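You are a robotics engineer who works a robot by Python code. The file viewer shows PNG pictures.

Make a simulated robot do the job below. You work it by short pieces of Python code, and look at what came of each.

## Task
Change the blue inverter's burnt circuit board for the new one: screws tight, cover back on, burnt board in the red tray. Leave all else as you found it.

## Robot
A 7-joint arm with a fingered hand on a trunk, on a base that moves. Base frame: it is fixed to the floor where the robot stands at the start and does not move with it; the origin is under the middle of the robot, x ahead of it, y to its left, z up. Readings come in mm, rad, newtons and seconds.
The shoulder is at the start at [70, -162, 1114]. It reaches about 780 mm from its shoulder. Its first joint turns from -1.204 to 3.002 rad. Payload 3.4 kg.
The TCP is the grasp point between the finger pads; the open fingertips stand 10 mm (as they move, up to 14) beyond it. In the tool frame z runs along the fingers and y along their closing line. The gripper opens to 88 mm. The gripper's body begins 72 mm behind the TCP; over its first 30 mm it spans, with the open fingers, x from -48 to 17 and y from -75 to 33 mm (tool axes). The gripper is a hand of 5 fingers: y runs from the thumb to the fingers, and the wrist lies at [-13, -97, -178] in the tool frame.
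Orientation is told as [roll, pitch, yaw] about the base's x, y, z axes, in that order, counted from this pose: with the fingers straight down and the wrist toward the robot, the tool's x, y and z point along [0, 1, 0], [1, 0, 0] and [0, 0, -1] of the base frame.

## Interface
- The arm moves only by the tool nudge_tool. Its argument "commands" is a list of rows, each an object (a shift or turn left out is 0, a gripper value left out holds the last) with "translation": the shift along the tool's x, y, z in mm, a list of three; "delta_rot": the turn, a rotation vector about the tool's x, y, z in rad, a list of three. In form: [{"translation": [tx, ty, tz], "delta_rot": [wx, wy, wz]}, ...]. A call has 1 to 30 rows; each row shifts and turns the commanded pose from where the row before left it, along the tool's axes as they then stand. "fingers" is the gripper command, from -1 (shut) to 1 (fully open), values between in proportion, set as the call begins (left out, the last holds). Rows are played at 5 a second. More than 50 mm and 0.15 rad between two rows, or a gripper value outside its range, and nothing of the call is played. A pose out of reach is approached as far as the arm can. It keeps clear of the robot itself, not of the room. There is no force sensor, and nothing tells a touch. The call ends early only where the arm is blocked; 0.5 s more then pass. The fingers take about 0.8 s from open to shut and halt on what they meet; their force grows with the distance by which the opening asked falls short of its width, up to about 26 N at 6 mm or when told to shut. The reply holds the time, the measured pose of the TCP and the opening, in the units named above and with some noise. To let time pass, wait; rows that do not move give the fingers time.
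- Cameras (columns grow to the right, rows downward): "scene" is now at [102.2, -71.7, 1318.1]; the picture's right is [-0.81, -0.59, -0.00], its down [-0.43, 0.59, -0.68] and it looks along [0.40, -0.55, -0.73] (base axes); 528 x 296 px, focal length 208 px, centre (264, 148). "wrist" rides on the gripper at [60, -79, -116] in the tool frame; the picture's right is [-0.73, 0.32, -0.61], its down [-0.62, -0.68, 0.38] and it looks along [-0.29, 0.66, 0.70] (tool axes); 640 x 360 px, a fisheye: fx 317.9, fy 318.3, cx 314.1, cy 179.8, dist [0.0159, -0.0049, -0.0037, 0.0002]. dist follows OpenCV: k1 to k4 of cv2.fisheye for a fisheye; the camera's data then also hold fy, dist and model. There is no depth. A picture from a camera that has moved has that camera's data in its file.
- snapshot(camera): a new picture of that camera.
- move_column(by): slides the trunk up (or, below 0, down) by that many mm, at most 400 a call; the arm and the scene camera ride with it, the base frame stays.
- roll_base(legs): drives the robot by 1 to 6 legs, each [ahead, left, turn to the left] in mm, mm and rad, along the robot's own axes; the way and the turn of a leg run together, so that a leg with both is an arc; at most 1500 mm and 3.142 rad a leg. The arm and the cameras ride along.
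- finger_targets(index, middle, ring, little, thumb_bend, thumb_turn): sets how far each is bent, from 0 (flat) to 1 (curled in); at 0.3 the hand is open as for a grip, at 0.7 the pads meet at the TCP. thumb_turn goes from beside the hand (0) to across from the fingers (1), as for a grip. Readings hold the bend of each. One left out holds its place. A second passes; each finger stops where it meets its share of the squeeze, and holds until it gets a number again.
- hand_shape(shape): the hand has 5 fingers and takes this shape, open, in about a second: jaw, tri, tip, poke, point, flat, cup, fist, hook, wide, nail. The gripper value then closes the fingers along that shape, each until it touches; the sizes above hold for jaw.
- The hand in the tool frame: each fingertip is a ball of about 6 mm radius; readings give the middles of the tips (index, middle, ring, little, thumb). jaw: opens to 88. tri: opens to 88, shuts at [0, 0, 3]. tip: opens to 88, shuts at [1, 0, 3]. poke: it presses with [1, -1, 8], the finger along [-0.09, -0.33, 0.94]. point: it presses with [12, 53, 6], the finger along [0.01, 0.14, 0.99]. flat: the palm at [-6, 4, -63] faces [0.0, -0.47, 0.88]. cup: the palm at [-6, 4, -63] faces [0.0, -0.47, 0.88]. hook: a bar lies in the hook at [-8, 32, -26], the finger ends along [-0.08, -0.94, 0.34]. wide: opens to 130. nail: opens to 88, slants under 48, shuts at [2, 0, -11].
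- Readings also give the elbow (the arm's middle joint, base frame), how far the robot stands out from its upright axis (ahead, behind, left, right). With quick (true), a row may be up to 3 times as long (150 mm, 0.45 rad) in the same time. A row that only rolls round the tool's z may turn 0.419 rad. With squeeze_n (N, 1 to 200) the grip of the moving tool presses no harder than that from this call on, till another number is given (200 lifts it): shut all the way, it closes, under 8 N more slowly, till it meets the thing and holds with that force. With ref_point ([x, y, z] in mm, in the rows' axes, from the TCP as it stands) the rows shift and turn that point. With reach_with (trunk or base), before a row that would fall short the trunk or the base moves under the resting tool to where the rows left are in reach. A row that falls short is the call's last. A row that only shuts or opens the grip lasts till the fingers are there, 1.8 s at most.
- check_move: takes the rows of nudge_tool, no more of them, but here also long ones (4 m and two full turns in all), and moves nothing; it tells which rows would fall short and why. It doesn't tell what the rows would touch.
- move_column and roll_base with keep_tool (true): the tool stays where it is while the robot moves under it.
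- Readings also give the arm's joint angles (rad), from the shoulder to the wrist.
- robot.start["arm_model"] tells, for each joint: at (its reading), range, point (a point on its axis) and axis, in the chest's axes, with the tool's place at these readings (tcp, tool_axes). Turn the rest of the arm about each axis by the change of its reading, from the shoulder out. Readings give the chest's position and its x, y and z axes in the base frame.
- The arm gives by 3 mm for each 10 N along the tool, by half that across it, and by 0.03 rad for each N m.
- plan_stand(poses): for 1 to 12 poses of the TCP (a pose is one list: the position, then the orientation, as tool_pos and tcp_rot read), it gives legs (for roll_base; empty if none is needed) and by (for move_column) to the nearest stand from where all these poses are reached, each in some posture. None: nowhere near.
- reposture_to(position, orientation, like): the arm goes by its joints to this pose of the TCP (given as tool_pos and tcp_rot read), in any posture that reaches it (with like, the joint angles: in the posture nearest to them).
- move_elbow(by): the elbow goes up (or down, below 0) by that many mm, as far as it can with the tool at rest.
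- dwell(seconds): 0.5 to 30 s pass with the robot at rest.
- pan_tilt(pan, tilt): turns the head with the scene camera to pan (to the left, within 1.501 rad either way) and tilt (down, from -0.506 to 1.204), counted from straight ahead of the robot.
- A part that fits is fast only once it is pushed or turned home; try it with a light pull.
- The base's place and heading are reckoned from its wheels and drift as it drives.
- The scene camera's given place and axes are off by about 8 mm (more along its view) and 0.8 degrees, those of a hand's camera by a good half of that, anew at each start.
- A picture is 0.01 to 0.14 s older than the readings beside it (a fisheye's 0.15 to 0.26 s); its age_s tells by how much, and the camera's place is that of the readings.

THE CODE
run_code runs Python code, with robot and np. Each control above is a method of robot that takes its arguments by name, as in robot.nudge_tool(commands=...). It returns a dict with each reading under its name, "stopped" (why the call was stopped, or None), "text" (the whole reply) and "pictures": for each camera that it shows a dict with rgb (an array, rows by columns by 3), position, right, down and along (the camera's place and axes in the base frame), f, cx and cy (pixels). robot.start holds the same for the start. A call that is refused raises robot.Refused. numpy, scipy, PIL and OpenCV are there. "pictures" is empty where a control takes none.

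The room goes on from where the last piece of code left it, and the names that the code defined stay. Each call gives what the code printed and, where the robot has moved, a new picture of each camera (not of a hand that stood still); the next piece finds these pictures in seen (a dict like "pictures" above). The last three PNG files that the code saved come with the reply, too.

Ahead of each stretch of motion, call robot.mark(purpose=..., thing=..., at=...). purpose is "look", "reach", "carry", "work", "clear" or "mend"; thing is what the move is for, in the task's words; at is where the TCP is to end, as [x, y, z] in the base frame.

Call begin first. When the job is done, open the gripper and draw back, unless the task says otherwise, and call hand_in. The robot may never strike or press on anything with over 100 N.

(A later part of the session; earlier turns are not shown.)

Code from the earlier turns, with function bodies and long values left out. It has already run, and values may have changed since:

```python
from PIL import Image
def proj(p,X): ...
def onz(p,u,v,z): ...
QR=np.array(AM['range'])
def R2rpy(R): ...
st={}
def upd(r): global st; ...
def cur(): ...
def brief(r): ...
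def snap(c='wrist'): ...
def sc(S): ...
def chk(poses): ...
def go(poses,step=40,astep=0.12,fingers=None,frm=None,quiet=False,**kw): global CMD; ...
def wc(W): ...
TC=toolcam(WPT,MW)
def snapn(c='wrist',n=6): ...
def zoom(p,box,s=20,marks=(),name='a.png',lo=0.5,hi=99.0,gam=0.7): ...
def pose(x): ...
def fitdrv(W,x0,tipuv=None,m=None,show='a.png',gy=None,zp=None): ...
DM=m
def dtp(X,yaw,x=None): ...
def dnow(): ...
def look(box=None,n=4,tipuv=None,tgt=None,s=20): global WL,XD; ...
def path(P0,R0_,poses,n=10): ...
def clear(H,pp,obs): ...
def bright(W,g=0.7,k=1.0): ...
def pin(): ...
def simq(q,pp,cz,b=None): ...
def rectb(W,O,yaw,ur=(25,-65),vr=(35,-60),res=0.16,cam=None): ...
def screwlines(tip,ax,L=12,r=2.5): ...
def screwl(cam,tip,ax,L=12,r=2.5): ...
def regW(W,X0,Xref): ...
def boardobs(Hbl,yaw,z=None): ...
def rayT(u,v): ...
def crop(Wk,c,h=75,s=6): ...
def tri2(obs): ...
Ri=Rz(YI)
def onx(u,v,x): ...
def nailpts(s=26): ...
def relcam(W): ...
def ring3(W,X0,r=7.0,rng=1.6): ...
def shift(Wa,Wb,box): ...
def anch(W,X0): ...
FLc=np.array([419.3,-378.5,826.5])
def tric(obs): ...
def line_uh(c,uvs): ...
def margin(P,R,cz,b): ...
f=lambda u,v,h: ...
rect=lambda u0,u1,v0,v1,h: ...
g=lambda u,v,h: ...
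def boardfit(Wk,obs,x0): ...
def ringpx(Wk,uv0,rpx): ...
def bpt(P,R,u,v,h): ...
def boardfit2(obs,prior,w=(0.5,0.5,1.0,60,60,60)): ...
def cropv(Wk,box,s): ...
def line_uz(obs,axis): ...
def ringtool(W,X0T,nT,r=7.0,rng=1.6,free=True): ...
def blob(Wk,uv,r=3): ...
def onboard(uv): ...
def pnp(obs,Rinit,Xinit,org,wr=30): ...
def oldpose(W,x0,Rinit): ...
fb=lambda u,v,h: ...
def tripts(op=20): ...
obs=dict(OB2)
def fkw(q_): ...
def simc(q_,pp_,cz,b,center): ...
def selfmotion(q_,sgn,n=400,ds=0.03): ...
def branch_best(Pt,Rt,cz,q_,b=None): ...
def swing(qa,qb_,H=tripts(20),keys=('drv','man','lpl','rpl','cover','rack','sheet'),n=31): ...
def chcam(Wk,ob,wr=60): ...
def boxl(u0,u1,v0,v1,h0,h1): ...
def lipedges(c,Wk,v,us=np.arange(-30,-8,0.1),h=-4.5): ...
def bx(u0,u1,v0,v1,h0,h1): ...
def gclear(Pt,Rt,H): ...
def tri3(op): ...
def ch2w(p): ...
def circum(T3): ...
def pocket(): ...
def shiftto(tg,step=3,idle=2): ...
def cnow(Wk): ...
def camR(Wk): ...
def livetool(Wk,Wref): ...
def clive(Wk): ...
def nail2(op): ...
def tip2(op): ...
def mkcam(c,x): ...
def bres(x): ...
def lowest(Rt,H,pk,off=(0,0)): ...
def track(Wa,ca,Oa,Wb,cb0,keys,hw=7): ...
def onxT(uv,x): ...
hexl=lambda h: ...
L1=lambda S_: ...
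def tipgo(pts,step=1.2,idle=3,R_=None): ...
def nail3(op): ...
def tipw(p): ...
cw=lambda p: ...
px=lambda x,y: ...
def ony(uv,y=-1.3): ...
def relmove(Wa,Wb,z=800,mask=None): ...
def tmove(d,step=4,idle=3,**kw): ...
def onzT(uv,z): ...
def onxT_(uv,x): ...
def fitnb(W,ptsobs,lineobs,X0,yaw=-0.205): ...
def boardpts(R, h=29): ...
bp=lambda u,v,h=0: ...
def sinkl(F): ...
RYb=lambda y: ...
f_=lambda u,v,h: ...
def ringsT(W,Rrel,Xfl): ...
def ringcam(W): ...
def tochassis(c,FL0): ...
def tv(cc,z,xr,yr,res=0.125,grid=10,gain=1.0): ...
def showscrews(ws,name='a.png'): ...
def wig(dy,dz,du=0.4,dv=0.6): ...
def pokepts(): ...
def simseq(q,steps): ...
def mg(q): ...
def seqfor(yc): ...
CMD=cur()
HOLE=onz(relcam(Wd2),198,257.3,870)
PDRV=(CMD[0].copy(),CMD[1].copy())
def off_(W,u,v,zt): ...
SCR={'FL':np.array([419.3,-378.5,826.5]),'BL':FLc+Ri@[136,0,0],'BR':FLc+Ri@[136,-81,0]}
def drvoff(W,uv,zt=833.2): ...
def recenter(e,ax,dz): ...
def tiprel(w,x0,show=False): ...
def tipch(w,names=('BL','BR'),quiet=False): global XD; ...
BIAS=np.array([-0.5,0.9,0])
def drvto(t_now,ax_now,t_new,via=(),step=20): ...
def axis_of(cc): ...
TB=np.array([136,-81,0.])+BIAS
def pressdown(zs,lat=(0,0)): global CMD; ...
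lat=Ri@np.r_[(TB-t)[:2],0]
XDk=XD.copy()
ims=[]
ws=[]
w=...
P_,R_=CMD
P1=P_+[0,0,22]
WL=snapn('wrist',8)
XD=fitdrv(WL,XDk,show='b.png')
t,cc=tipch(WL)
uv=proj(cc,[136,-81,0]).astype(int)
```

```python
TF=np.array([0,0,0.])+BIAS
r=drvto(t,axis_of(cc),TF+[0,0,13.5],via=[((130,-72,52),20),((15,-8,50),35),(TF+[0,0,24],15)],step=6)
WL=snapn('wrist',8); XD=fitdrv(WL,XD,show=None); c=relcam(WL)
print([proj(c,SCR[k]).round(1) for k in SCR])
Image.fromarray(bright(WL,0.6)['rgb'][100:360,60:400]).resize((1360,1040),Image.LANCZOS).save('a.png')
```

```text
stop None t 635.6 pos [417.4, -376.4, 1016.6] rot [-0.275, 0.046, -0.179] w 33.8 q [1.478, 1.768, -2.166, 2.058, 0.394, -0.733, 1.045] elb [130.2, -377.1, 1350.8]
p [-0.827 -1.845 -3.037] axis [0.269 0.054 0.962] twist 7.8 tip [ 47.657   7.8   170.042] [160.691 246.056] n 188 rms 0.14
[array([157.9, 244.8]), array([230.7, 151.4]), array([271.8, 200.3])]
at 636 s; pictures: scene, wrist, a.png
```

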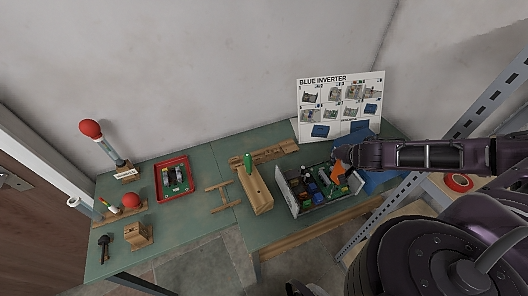

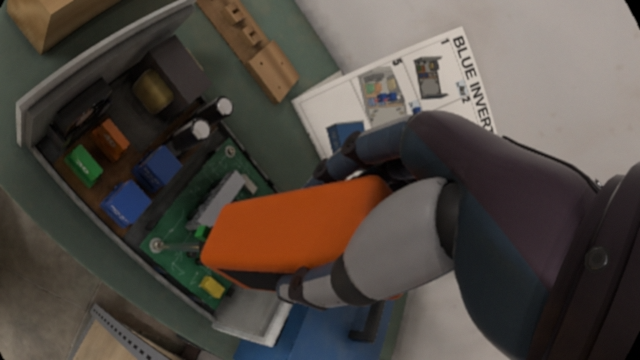

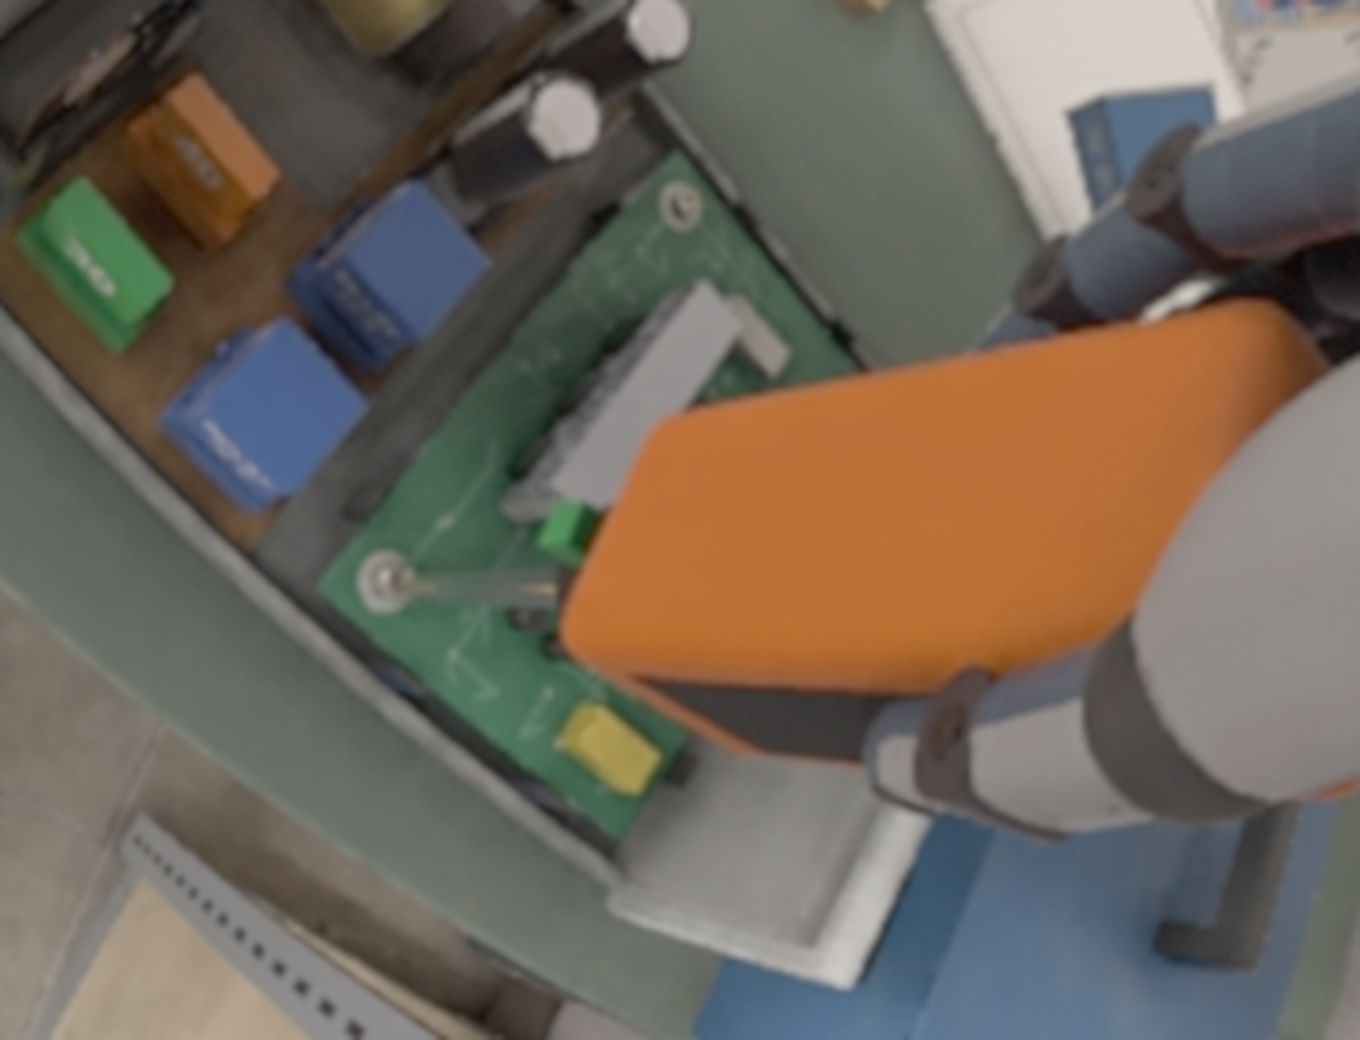

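```python
t,cc=tipch(WL,names=('FL','BL'))
uv=proj(cc,t).astype(int); zoom(WL,(uv[0]-20,uv[1]-15,uv[0]+28,uv[1]+15),s=24,name='a.png',marks=[proj(cc,t),proj(cc,[0,0,6.7]),proj(cc,[0,0,3.7])]); print(TF-t)
```

```text
p [-0.84  -1.818 -3.005] axis [0.27  0.053 0.962] twist 7.8 tip [ 47.677   7.766 170.068] [160.647 246.078] n 188 rms 0.15
tool in chassis [ -0.7   0.1 189.2] by reading [ -2.3   1.7 190.1] rot [-0.  0.  0.] [ 0.  0. -0. -0. -0.  0.  0.]
   tip in chassis [-1.06 -0.23 12.4 ] axis [ 0.007 -0.002 -1.   ]
[  0.555   1.13  -12.4  ]
at 636 s; pictures: a.png
```

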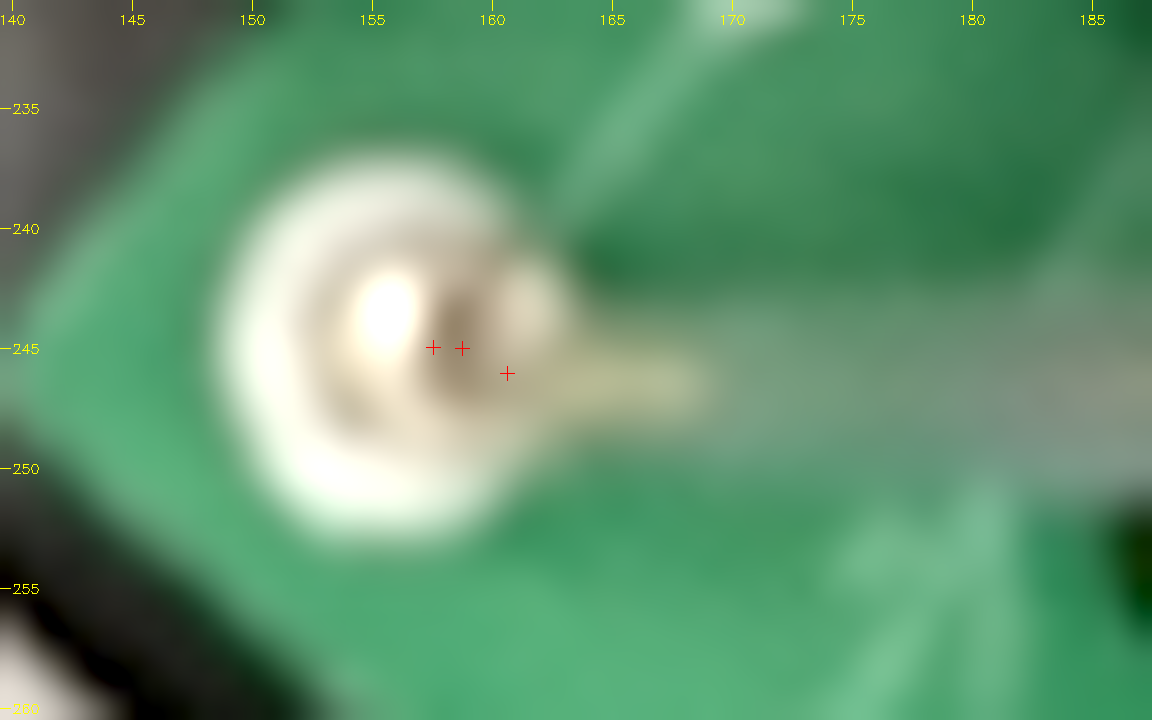

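```python
robot.mark(purpose='work', thing='front-left board screw', at=[418,-376,1001])
P_,R_=CMD
P1=P_+Ri@np.array([0.7,1.1,-2.3])
r=go([(P1,R_)]*4)
WL=snapn('wrist',6); t,cc=tipch(WL,names=('FL','BL')); print(TF-t)
uv=proj(cc,t).astype(int); zoom(WL,(uv[0]-20,uv[1]-15,uv[0]+28,uv[1]+15),s=24,name='a.png',marks=[proj(cc,t),proj(cc,[0,0,6.7]),proj(cc,[0,0,3.7])])
```

```text
stop None t 636.5 pos [418.1, -377.0, 1014.3] rot [-0.275, 0.046, -0.177] w 33.8 q [1.48, 1.759, -2.173, 2.054, 0.386, -0.733, 1.058] elb [138.8, -381.2, 1352.3]
p [-0.822 -1.877 -3.074] axis [0.268 0.054 0.962] twist 7.8 tip [ 47.401   7.892 170.071] [160.966 246.155] n 188 rms 0.15
tool in chassis [  0.5   0.1 187.6] by reading [ -1.5   1.2 187.8] rot [-0.  0.  0.] [ 0.  0. -0. -0. -0.  0.  0.]
   tip in chassis [ 0.26 -0.42 10.87] axis [ 0.008 -0.003 -1.   ]
[ -0.755   1.321 -10.875]
at 637 s; pictures: scene, wrist, a.png
```

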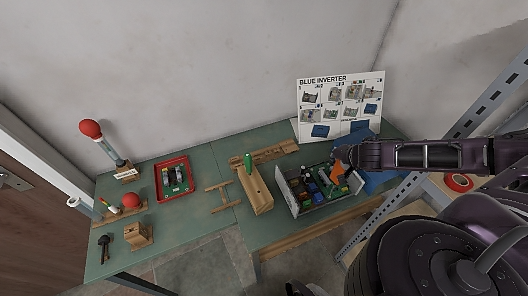

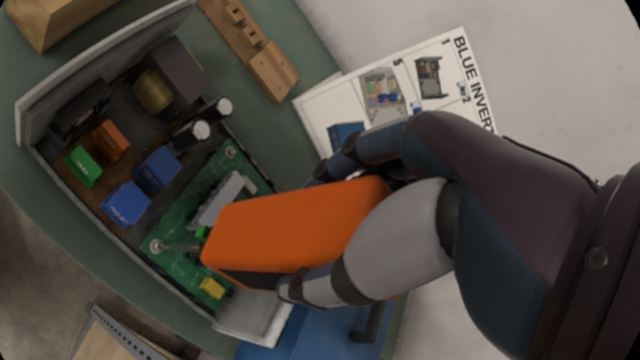

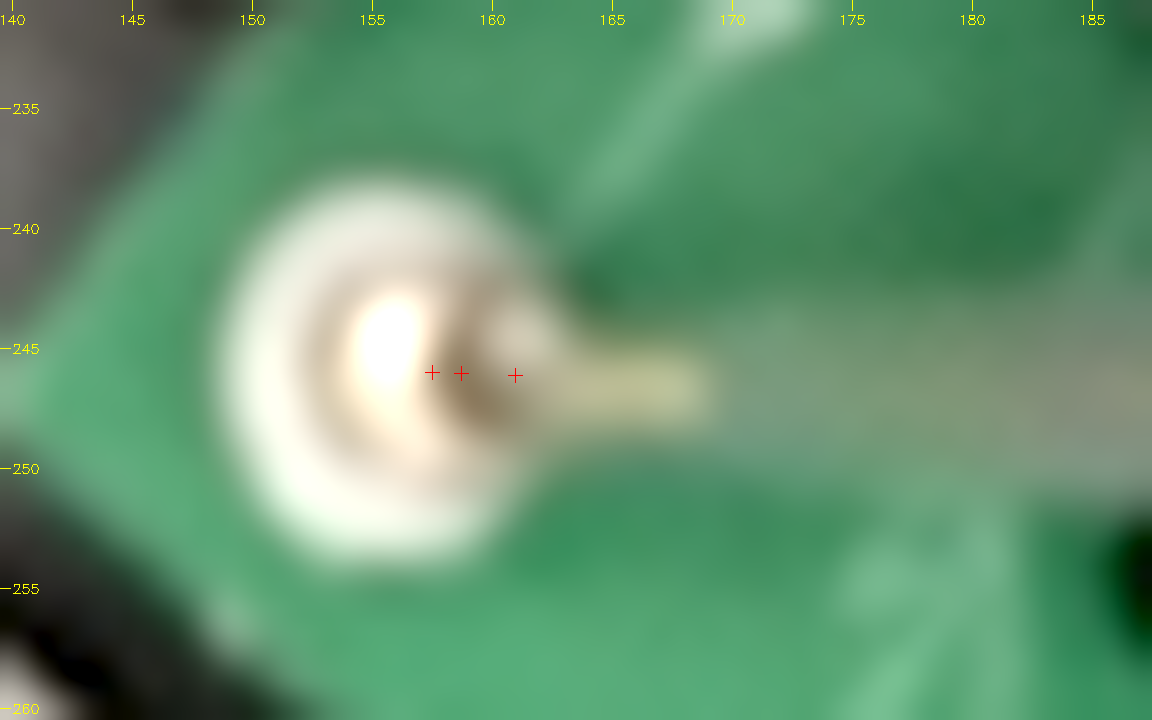

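```python
import inspect
print(CMD, XD, TF, BIAS, HOLE, PDRV)
WL=snap('wrist')
print(tipch(WL,names=('FL','BL'))[0])
```

```text
(array([ 419.631, -373.919, 1014.091]), array([[ 0.157,  0.983, -0.091],
       [ 0.948, -0.176, -0.265],
       [-0.277, -0.044, -0.96 ]])) [-0.822 -1.877 -3.074 -0.075  0.267 -0.148] [-0.5  0.9  0. ] [-0.5  0.9  0. ] [ 558.182 -146.05   870.   ] (array([ 559.719, -146.406,  986.767]), array([[ 0.172,  0.984, -0.051],
       [ 0.968, -0.179, -0.174],
       [-0.181, -0.02 , -0.983]]))
p [-0.77  -1.949 -3.129] axis [0.267 0.055 0.962] twist 7.8 tip [ 47.278   8.017 170.054] [161.153 246.126] n 188 rms 0.15
tool in chassis [  0.6   0.1 187.5] by reading [ -1.5   1.2 187.8] rot [-0.  0.  0.] [ 0.  0. -0. -0. -0.  0.  0.]
   tip in chassis [ 0.45 -0.59 10.83] axis [ 0.009 -0.004 -1.   ]
[ 0.449 -0.593 10.835]
at 637 s; pictures: none, as the robot has not moved
```

```python
robot.mark(purpose="work",thing="front-left board screw",at=[419,-373,1002])
P,R=CMD
Pn=P+Ri@np.array([-0.8,1.4,-1.0])
go([(Pn,R,5),(Pn,R),(Pn,R),(Pn,R)])
WL=snapn(n=2)
t,cc=tipch(WL,names=('FL','BL'))
p,Rd=pose(XD); uv=proj(TC,p+Rd@[0,0,180]); c=np.round(uv).astype(int)
zoom(WL,(c[0]-24,c[1]-18,c[0]+36,c[1]+18),20,[uv])
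```

```text
stop None t 637.4 pos [418.6, -375.4, 1012.1] rot [-0.275, 0.046, -0.177] w 33.8 q [1.48, 1.754, -2.178, 2.054, 0.379, -0.733, 1.068] elb [135.3, -378.0, 1353.6]
p [-0.863 -1.788 -2.972] axis [0.268 0.053 0.962] twist 7.8 tip [ 47.437   7.8   170.162] [160.86  246.231] n 188 rms 0.15
tool in chassis [  0.3   1.5 186.3] by reading [ -1.3   2.9 185.6] rot [ 0. -0. -0.] [-0. -0.  0.  0.  0. -0. -0.]
   tip in chassis [0.   0.99 9.49] axis [ 0.007 -0.003 -1.   ]
at 637 s; pictures: scene, wrist, a.png
```

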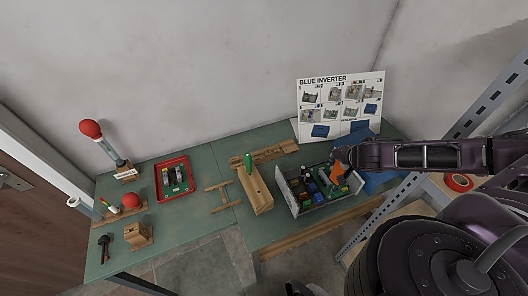

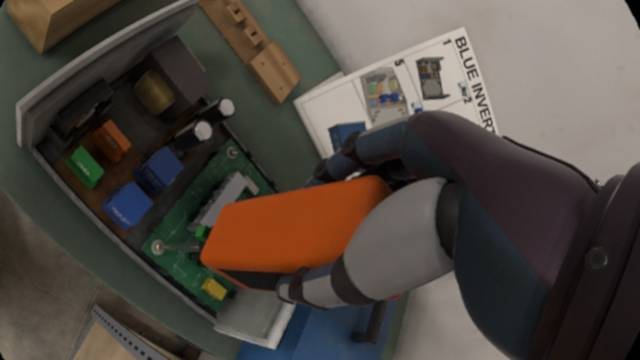

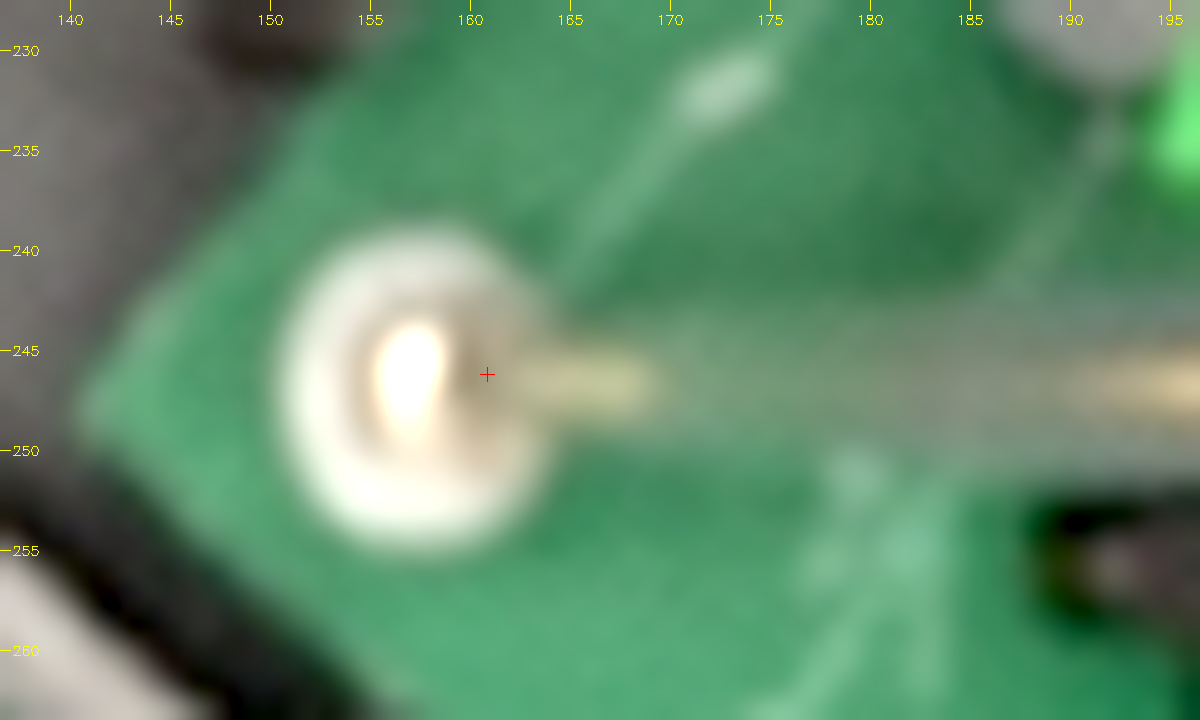

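```python
lat=(Ri@np.array([-0.3,0,0]))[:2]
def tw(x): 
    R=pose(x)[1]; return float(np.degrees(np.arctan2(R[0,1],R[1,1])))
tw0=tw(XD); Phov=CMD[0].copy()
pressdown([2,3.5,5.5,7.5,9]+list(np.linspace(9.3,13.5,15)),lat)
Ws=[snap('wrist') for i in range(3)]
xs=[fitdrv(w,XD,show=None) for w in Ws]
tws=[tw(x) for x in xs]; print('twist',tw0,tws)
WP=Ws[-1]
rat=(max(tws)-min(tws)>1.0) or (max(abs(np.array(tws)-tw0))>2.0)
if rat:
    P,R=CMD
    go([(P+[0,0,8],R,8),(P+[0,0,22],R,14),(P+[0,0,22],R),(P+[0,0,22],R)])
print('ratchet',rat)
c=np.array([161,246]); zoom(WP,(c[0]-24,c[1]-18,c[0]+66,c[1]+18),14,[])
```

```text
stop None t 641.9 pos [418.6, -371.4, 1005.1] rot [-0.278, 0.036, -0.171] w 34.1 q [1.461, 1.716, -2.22, 2.025, 0.293, -0.707, 1.164] elb [147.2, -379.6, 1354.5]
cmd [ 418.8 -372.3  999.6] [[9.3, 23.1, 2.7], [-9.9, 29.6, 2.9], [-22.8, 43.9, 1.0], [-35.8, 42.0, -12.3], [-6.7, -22.6, 4.7]]
p [-3.065 -2.173 -5.258] axis [0.256 0.048 0.965] twist 16.0 tip [ 43.094   6.497 168.507] [164.324 249.917] n 171 rms 0.19
p [-3.039 -2.167 -5.362] axis [0.258 0.048 0.965] twist 13.9 tip [ 43.43    6.393 168.325] [164.004 249.742] n 173 rms 0.17
p [-3.798 -1.782 -6.102] axis [0.259 0.042 0.965] twist 17.3 tip [ 42.811   5.697 167.598] [164.314 250.612] n 164 rms 0.25
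twist 7.836482183126518 [16.033326300273902, 13.855010088294241, 17.260173679185954]
stop None t 645.8 pos [418.6, -374.3, 1021.7] rot [-0.278, 0.046, -0.175] w 34.2 q [1.452, 1.765, -2.138, 2.07, 0.391, -0.742, 1.052] elb [131.7, -376.0, 1356.5]
ratchet True
at 646 s; pictures: scene, wrist, a.png
```

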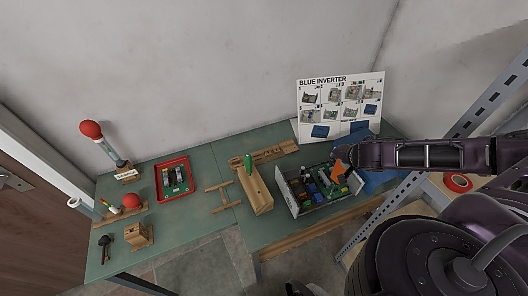

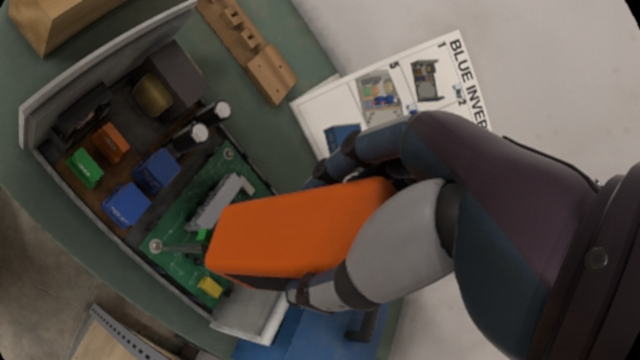

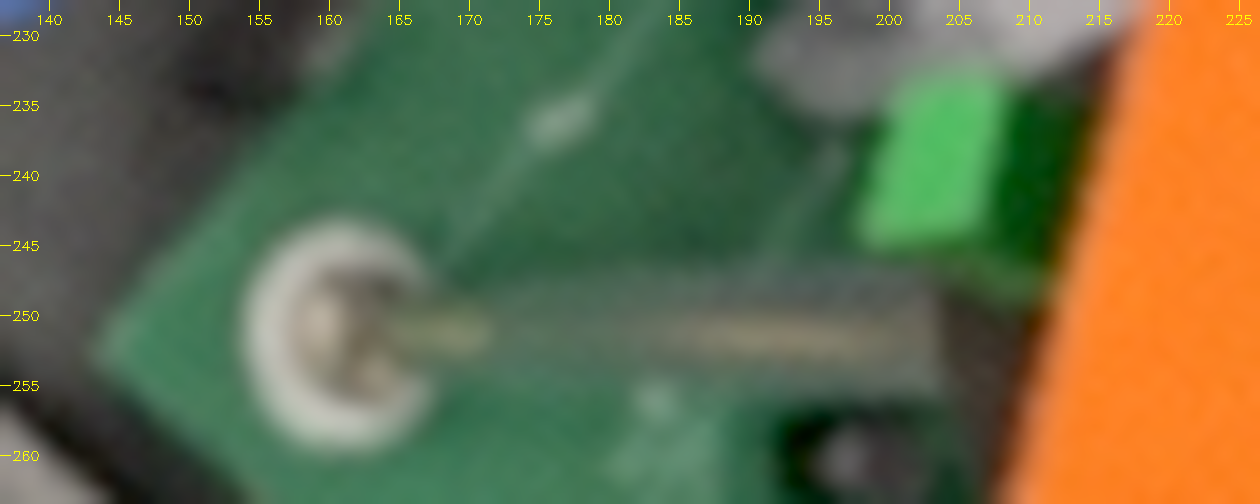

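```python
WL=snapn(n=4)
XD=xs[1]
t,cc=tipch(WL,names=('FL','BL'))
print(XD, cur(), st['fingertips'] if 'fingertips' in st else None)
c_=relcam(WL)
ims=[]
for nm in ('FL','BL'):
    P0=Ri.T@(SCR[nm]-FLc)
    ms=[proj(cc,P0+[0,0,h]) for h in (0,3.7,6.7)] if 'position' in cc else []
    print(nm,P0,ms)
    c=np.round(ms[0]).astype(int)
    zoom(WL,(c[0]-14,c[1]-12,c[0]+18,c[1]+12),20,ms)
    ims.append(Image.open('a.png').copy())
w=sum(i.width for i in ims); o=Image.new('RGB',(w,ims[0].height)); x=0
for i in ims: o.paste(i,(x,0)); x+=i.width
o.save('a.png')
print(cc.keys())
```

```text
p [-2.455 -2.013 -5.488] axis [0.274 0.049 0.96 ] twist 12.9 tip [ 46.897   6.81  167.39 ] [161.359 246.828] n 177 rms 0.16
tool in chassis [ -1.4   2.5 195.5] by reading [ -1.5   4.  195.2] rot [-0.  0.  0.] [ 0.  0. -0. -0. -0.  0.  0.]
   tip in chassis [-2.58  1.65 21.56] axis [ 0.003  0.    -1.   ]
[-2.455 -2.013 -5.488 -0.083  0.271 -0.238] (array([ 418.6, -374.3, 1021.7]), array([[ 0.155,  0.984, -0.091],
       [ 0.949, -0.174, -0.263],
       [-0.274, -0.046, -0.961]])) [[10.4, 24.2, 3.5], [-9.9, 29.4, 4.5], [-22.8, 43.9, 1.0], [-35.8, 42.0, -12.3], [-6.4, -22.1, 4.0]]
FL [0. 0. 0.] [array([155.44 , 245.698]), array([156.877, 245.718]), array([158.065, 245.734])]
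BL [136.   0.   0.] [array([228.045, 153.519]), array([229.894, 152.797]), array([231.416, 152.204])]
dict_keys(['position', 'right', 'down', 'along', 'f', 'fy', 'cx', 'cy', 'dist', 'model', 'rgb', 'tool'])
at 646 s; pictures: a.png
```

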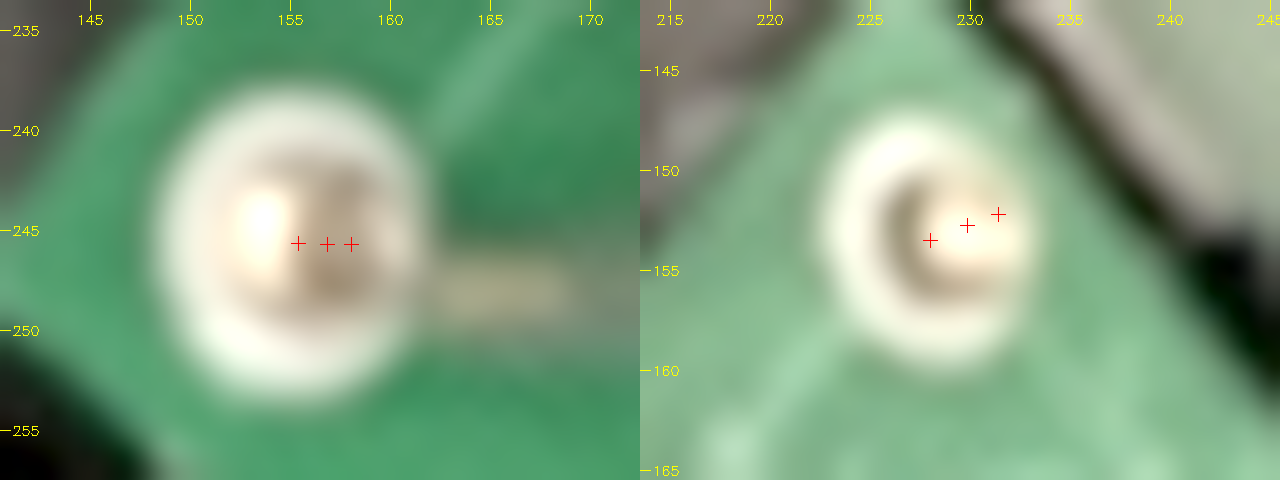

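```python
S=snapn('scene',n=6) if 'cam' in inspect.signature(snapn).parameters else None
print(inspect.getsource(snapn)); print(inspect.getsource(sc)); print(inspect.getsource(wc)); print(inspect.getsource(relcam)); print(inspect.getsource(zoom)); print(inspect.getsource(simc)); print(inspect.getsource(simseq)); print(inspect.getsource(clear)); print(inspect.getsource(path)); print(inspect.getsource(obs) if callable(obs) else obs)
print(DM)
```

```text
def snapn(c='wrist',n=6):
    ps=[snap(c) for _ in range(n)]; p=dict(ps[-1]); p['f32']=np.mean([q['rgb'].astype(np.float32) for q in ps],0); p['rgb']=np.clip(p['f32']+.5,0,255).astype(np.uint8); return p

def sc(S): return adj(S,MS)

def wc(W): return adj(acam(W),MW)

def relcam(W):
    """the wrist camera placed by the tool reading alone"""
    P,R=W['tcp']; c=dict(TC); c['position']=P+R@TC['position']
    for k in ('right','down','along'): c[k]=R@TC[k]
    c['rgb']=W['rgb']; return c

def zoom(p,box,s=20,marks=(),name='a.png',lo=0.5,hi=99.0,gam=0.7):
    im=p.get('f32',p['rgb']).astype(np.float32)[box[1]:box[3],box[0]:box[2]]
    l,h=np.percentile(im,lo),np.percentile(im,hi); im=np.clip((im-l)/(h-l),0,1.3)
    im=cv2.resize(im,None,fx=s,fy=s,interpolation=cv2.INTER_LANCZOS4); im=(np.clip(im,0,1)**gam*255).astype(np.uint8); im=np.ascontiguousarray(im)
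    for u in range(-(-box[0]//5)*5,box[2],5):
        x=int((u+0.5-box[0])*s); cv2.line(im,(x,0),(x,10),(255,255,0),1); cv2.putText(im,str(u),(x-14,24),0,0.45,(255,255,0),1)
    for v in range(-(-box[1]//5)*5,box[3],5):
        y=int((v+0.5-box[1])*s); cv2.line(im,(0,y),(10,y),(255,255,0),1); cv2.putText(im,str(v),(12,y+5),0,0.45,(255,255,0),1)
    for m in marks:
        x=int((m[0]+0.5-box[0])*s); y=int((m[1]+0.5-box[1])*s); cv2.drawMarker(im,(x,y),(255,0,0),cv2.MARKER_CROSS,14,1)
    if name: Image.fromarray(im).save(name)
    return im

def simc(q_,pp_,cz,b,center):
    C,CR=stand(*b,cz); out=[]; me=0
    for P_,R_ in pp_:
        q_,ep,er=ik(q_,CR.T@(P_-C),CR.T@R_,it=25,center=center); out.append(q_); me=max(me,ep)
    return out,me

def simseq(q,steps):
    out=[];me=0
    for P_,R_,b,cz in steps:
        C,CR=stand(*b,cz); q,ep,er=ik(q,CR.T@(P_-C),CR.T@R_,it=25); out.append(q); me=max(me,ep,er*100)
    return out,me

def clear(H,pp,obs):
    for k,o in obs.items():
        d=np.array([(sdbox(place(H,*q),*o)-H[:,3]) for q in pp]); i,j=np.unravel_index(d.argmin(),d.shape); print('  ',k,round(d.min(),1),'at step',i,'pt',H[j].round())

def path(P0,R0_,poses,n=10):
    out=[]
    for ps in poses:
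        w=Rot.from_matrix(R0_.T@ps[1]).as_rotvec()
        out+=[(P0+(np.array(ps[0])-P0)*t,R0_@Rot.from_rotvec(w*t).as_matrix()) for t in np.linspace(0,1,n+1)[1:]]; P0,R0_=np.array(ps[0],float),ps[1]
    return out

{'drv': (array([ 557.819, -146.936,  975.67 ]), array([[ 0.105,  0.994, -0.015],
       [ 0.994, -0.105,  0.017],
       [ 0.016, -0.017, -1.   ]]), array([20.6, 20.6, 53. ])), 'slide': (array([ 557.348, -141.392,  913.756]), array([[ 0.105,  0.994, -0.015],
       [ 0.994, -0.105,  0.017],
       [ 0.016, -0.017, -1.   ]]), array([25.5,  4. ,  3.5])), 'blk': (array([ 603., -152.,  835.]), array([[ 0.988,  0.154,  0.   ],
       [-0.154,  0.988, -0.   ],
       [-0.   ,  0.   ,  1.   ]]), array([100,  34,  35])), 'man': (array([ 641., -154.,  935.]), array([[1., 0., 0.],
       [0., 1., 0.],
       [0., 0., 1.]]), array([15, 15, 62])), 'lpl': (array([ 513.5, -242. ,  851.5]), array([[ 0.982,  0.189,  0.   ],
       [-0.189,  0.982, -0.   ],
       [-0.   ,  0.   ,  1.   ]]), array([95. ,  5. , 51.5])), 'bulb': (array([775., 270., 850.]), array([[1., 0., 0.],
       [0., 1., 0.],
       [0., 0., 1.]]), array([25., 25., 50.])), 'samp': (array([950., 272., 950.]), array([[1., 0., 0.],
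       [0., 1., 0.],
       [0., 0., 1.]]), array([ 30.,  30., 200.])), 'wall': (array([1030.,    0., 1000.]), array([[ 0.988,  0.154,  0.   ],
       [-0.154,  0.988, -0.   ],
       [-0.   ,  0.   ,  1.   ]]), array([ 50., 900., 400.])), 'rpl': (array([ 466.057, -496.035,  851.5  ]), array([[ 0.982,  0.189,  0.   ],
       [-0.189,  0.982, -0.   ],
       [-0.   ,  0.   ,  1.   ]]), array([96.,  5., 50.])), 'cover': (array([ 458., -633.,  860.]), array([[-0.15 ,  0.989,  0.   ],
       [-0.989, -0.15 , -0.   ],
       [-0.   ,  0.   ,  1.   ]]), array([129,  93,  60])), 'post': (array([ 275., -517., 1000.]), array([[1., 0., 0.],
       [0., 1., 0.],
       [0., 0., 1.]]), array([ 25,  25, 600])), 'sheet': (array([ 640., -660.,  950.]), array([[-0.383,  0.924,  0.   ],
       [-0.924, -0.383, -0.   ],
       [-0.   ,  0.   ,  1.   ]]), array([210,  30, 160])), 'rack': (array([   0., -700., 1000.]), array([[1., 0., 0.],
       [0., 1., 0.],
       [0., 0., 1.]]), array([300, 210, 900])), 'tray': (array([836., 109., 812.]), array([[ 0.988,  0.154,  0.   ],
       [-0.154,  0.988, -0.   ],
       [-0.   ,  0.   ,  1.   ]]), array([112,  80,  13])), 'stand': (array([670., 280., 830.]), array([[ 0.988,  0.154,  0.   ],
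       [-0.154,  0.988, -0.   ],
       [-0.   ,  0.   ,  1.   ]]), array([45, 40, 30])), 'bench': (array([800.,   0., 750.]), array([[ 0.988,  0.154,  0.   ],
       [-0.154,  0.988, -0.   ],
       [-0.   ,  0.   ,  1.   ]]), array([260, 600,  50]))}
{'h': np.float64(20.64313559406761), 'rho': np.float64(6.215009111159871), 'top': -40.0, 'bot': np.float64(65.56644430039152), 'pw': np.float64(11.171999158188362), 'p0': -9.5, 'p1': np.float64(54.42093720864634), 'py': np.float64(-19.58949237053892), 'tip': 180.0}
at 646 s; pictures: none, as the robot has not moved
```

```python
S=snapn('scene',n=8); c=sc(S)
ms=[proj(c,HOLE)]
print(ms)
zoom(S,(228,145,288,220),12,ms)
print(st.keys()); print(st.get('chest'), st.get('base'))
q=np.array(st['joints']) if 'joints' in st else None
print(q)
for yaw in (-0.4,-0.25,-0.13,0,0.13):
    for z in (925,810):
        P_,R_=dtp([HOLE[0],HOLE[1],z],yaw); print(yaw,z,P_.round(0),np.round(R2rpy(R_),2),margin(P_,R_,1366,(101,90.5,0.004)))
t_,Rw=dnow(); print(t_,R2rpy(Rw))
```

```text
[array([258.695, 191.698])]
dict_keys(['stopped', 'text', 'time_s', 'tool_pos', 'tcp_rot', 'width', 'shape', 'bend', 'fingertips', 'joint angles', 'elbow', "joints allow a turn about the tool's z of", 'trunk travel left (down, up)', 'robot x, y, heading', 'stands out', 'chest position', 'chest axes', 'head pan, tilt', 'pictures'])
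None None
None
-0.4 925 [ 560. -146. 1099.] [-0.28  0.05 -0.65] (np.float64(0.0852830149611723), array([ 1.982,  0.641, -2.48 ,  2.027,  1.104, -1.324,  2.015]))
-0.4 810 [ 560. -146.  984.] [-0.28  0.05 -0.65] (np.float64(0.13676059354959547), array([ 1.61 ,  0.597, -2.42 ,  1.819,  0.874, -1.277,  2.113]))
-0.25 925 [ 560. -146. 1099.] [-0.28  0.05 -0.5 ] (np.float64(0.08793221225594383), array([ 1.984,  0.691, -2.478,  2.078,  0.998, -1.293,  1.92 ]))
-0.25 810 [ 560. -146.  984.] [-0.28  0.05 -0.5 ] (np.float64(0.13714455357211186), array([ 1.574,  0.668, -2.365,  1.867,  0.743, -1.277,  1.995]))
-0.13 925 [ 560. -146. 1099.] [-0.28  0.05 -0.38] (np.float64(0.12421648867288537), array([ 1.962,  0.756, -2.441,  2.113,  0.912, -1.285,  1.815]))
-0.13 810 [ 560. -146.  984.] [-0.28  0.05 -0.38] (np.float64(0.18071401910833274), array([ 1.582,  0.695, -2.385,  1.901,  0.662, -1.231,  1.932]))
0 925 [ 560. -146. 1099.] [-0.28  0.05 -0.25] (np.float64(0.1530981284164754), array([ 1.938,  0.825, -2.404,  2.144,  0.829, -1.261,  1.691]))
0 810 [ 560. -146.  984.] [-0.28  0.05 -0.25] (np.float64(0.21192921875548132), array([ 1.549,  0.759, -2.34 ,  1.931,  0.565, -1.202,  1.813]))
0.13 925 [ 560. -145. 1099.] [-0.28  0.05 -0.12] (np.float64(0.19145144155132843), array([ 1.91 ,  0.896, -2.362,  2.169,  0.761, -1.222,  1.554]))
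0.13 810 [ 560. -145.  984.] [-0.28  0.05 -0.12] (np.float64(0.2570803566379971), array([ 1.512,  0.823, -2.289,  1.954,  0.481, -1.157,  1.683]))
[ 417.281 -374.921  847.738] [-0.001 -0.003  0.072]
at 646 s; pictures: a.png
```

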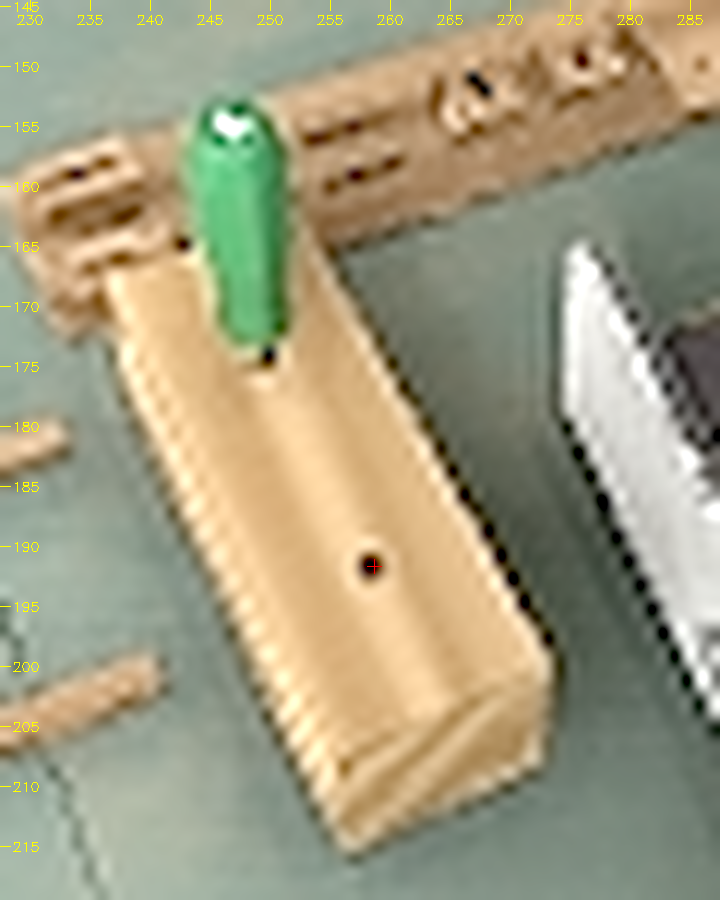

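```python
print(st['chest position'],st['robot x, y, heading'],st['trunk travel left (down, up)'],st['joint angles'],QR.T)
b3=(101,90.5,0.004)
for cz in (1366,1320,1280,1240,1200):
    o=[]
    for z in (925,810):
        P_,R_=dtp([HOLE[0],HOLE[1],z],-0.05); m=margin(P_,R_,cz,b3); o.append(None if m is None else (round(m[0],2),m[1].round(2)))
    print(cz,o)
q=np.array(st['joint angles'])
t_,Rw=dnow()
wp=[dtp([t_[0],t_[1],890],0.07),dtp([455,-310,925],0.05),dtp([520,-215,925],-0.02),dtp([HOLE[0],HOLE[1],890],-0.05),dtp([HOLE[0],HOLE[1],810],-0.05)]
pp=path(*CMD,wp,n=6)
for ctr in (0,0.02,0.1):
    qs,me=simc(q,pp,st['chest position'][2],b3,ctr); print(ctr,me,[mg(x) for x in qs[5::6]],qs[-1].round(2))
```

```text
[99.6, 86.5, 1367.8] [100.9, 90.5, 0.004] [-852.0, 88.0] [1.452, 1.765, -2.138, 2.07, 0.391, -0.742, 1.052] [[-1.152 -0.401 -2.566  0.035 -2.862 -1.414 -3.002]
 [ 2.967  2.566  2.566  2.513  2.862  1.414  3.002]]
1366 [(np.float64(0.12), array([ 1.92,  0.82, -2.38,  2.13,  0.85, -1.29,  1.72])), (np.float64(0.18), array([ 1.58,  0.72, -2.38,  1.92,  0.61, -1.2 ,  1.88]))]
1320 [(np.float64(0.12), array([ 2.1 ,  0.82, -2.42,  2.17,  0.99, -1.29,  1.66])), (np.float64(0.17), array([ 1.72,  0.76, -2.39,  2.02,  0.69, -1.24,  1.83]))]
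1280 [(np.float64(0.14), array([-0.81,  2.42,  0.56,  2.18,  1.13, -1.17,  1.65])), (np.float64(0.15), array([ 1.84,  0.79, -2.4 ,  2.09,  0.78, -1.27,  1.77]))]
1240 [(np.float64(0.16), array([-0.71,  2.4 ,  0.59,  2.17,  1.26, -1.2 ,  1.54])), (np.float64(0.13), array([ 1.99,  0.79, -2.43,  2.14,  0.89, -1.27,  1.73]))]
1200 [(np.float64(0.13), array([-0.57,  2.44,  0.56,  2.14,  1.4 , -1.18,  1.44])), (np.float64(0.13), array([ 2.12,  0.81, -2.44,  2.18,  1.  , -1.28,  1.66]))]
0 0.002852598104503915 [np.float64(0.38), np.float64(0.23), np.float64(0.0), np.float64(0.0), np.float64(0.11)] [ 1.41  0.82 -2.13  1.92  0.55 -1.3   1.72]
0.02 0.000293996439673155 [np.float64(0.38), np.float64(0.23), np.float64(0.02), np.float64(0.01), np.float64(0.1)] [ 1.38  0.83 -2.1   1.92  0.54 -1.31  1.7 ]
0.1 0.04965710887311375 [np.float64(0.38), np.float64(0.23), np.float64(0.01), np.float64(0.02), np.float64(0.07)] [ 1.31  0.85 -1.99  1.92  0.52 -1.34  1.64]
at 646 s; pictures: none, as the robot has not moved
```

```python
wp=[dtp([t_[0],t_[1],895],0.07),dtp([445,-325,922],0.09),dtp([515,-212,922],0.09),dtp([HOLE[0],HOLE[1],884],0.0),dtp([HOLE[0],HOLE[1],810],0.0)]
pp=path(*CMD,wp,n=6)
qs,me=simc(q,pp,st['chest position'][2],b3,0.02); print(me,[mg(x) for x in qs[5::6]],qs[-1].round(2))
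try: print(chk(wp))
except Exception as e: print('e',e)
```

```text
0.00029326789650980384 [np.float64(0.38), np.float64(0.25), np.float64(0.08), np.float64(0.01), np.float64(0.1)] [ 1.32  0.86 -2.02  1.93  0.5  -1.31  1.62]
every row is in reach
fingertips at the last pose, as now bent (base frame): [[585.0, -143.0, 977.0], [585.0, -163.0, 981.0], [597.0, -178.0, 987.0], [594.0, -186.0, 1004.0], [537.0, -146.0, 982.0]]
None
at 646 s; pictures: scene, wrist
```

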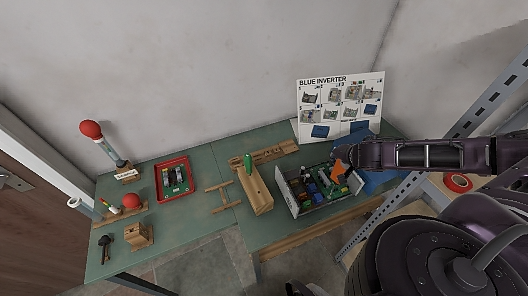

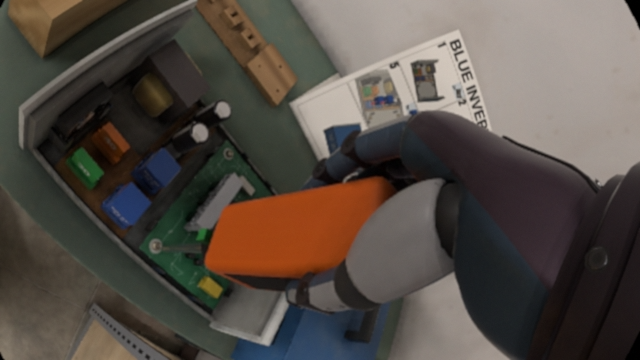

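```python
robot.mark(purpose="carry",thing="power screwdriver back to its block",at=[560,-145,984])
wp=[dtp([t_[0],t_[1],895],0.07)+(25,),dtp([445,-325,922],0.09)+(30,),dtp([515,-212,922],0.09)+(35,),dtp([HOLE[0]-3,HOLE[1]-5,895],0.02)+(30,),dtp([HOLE[0],HOLE[1],884],0.0)+(8,)]
go(wp+[wp[-1]]*3)
WL=look(tgt=HOLE)
```

```text
stop None t 649.2 pos [560.4, -146.6, 1058.9] rot [-0.278, 0.049, -0.244] w 34.2 q [1.593, 0.922, -2.073, 2.1, 0.689, -1.393, 1.569] elb [377.4, -297.0, 1351.8]
p [-2.522 -1.513 -4.277] axis [0.276 0.046 0.96 ] twist 12.6 tip [ 47.19    6.732 168.526] [160.801 246.955] n 181 rms 0.18
tip world [ 558.396 -146.999  883.774] axis [-0.003  0.003 -1.   ] cmd-read [-0.343  0.959 -0.942]
at 649 s; pictures: scene, wrist, a.png
```

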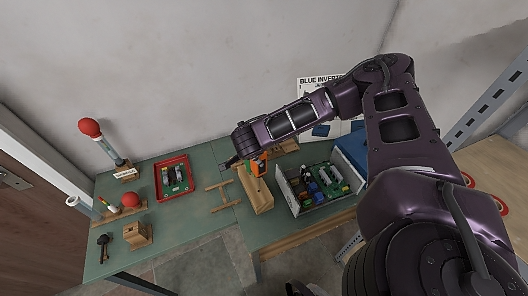

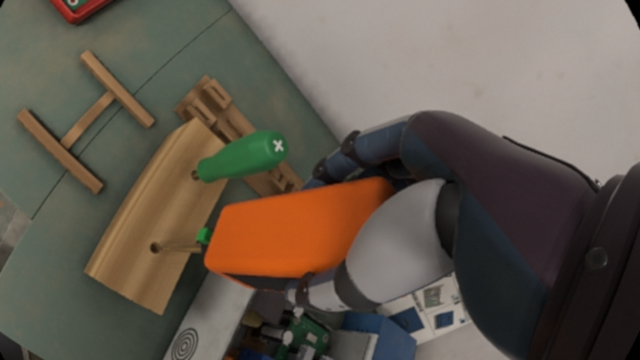

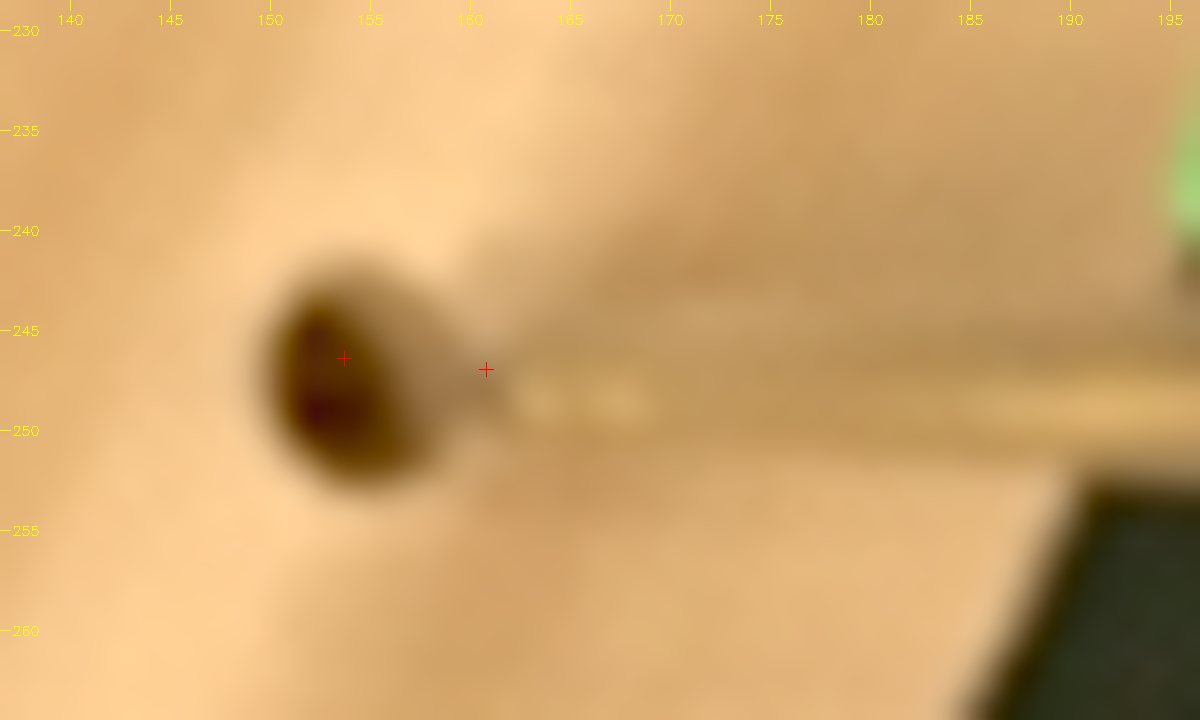

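```python
c=relcam(WL); H=onz(c,(155.0,247.2),870) if 'uv' in inspect.signature(onz).parameters or len(inspect.signature(onz).parameters)==3 else onz(c,155.0,247.2,870)
P_,R_=WL['tcp']; p,Rd=pose(XD); tip=P_+R_@(p+Rd@[0,0,180]); ax=R_@Rd[:,2]
print(H,tip,ax, H-tip)
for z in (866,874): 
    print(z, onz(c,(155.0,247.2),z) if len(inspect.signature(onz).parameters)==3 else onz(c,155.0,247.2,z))
```

```text
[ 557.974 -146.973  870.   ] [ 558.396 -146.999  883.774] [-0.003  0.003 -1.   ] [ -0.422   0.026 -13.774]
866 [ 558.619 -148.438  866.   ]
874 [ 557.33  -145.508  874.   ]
at 649 s; pictures: none, as the robot has not moved
```

```python
P,R=CMD
wp=[(P+[-0.3,-0.3,-10],R,5),(P+[-0.3,-0.5,-26],R,5)]
go(wp+[wp[-1]]*2)
WL=look(tgt=H,box=(137,229,207,265),s=16)
```

```text
stop None t 651.1 pos [559.4, -147.2, 1032.9] rot [-0.275, 0.05, -0.242] w 34.2 q [1.566, 0.885, -2.142, 2.056, 0.637, -1.342, 1.632] elb [385.8, -288.8, 1345.4]
p [-2.388 -1.893 -4.748] axis [0.285 0.048 0.957] twist 12.2 tip [ 48.92    6.815 167.565] [159.514 245.488] n 180 rms 0.17
tip world [ 557.917 -145.206  858.225] axis [ 0.002  0.014 -1.   ] cmd-read [ 0.357  1.059 -0.942]
at 651 s; pictures: scene, wrist, a.png
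```

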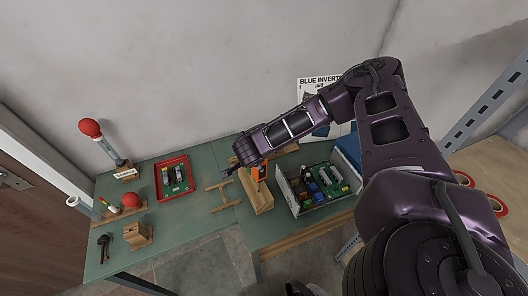

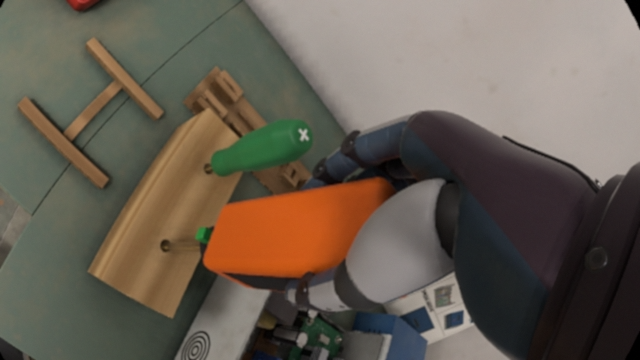

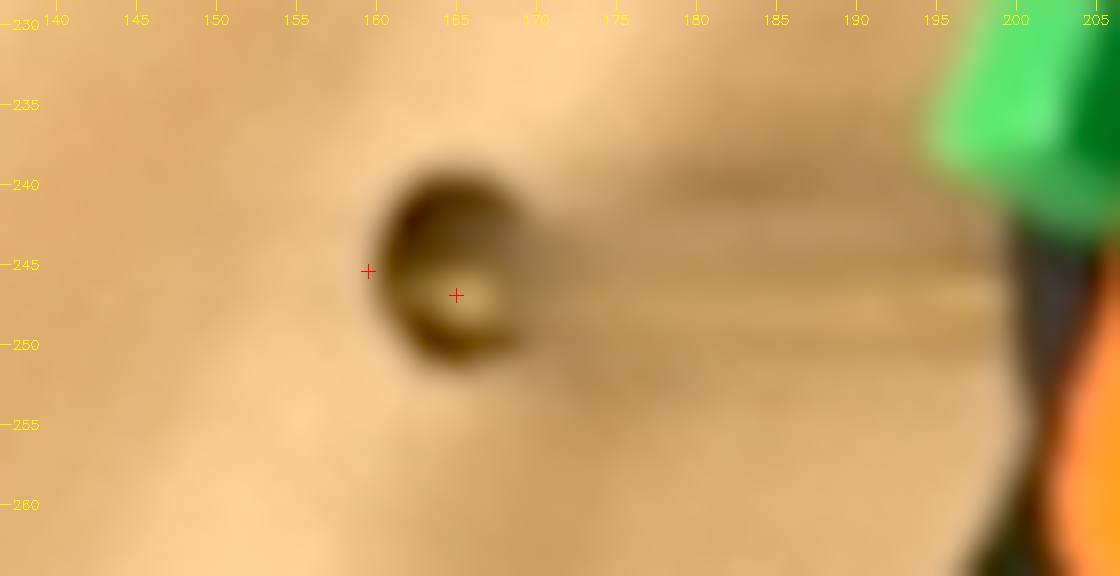

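```python
P,R=CMD
wp=[(P+[0.8,1.2,-10],R,6),(P+[0.8,1.2,-38],R,7),(P+[0.8,1.2,-45],R,3.5)]
go(wp+[wp[-1]]*2)
WL=look(tgt=H,box=(157,215,227,265),s=14)
```

```text
stop None t 653.2 pos [559.4, -145.3, 988.3] rot [-0.275, 0.05, -0.242] w 34.2 q [1.478, 0.827, -2.183, 1.963, 0.559, -1.279, 1.702] elb [392.8, -279.8, 1318.8]
p [-2.483 -1.598 -4.412] axis [0.281 0.04  0.959] twist 12.2 tip [ 48.046   5.536 168.203] [159.392 247.345] n 182 rms 0.21
tip world [ 556.415 -143.981  813.312] axis [-0.008  0.012 -1.   ] cmd-read [ 1.157  0.359 -1.342]
at 653 s; pictures: scene, wrist, a.png
```

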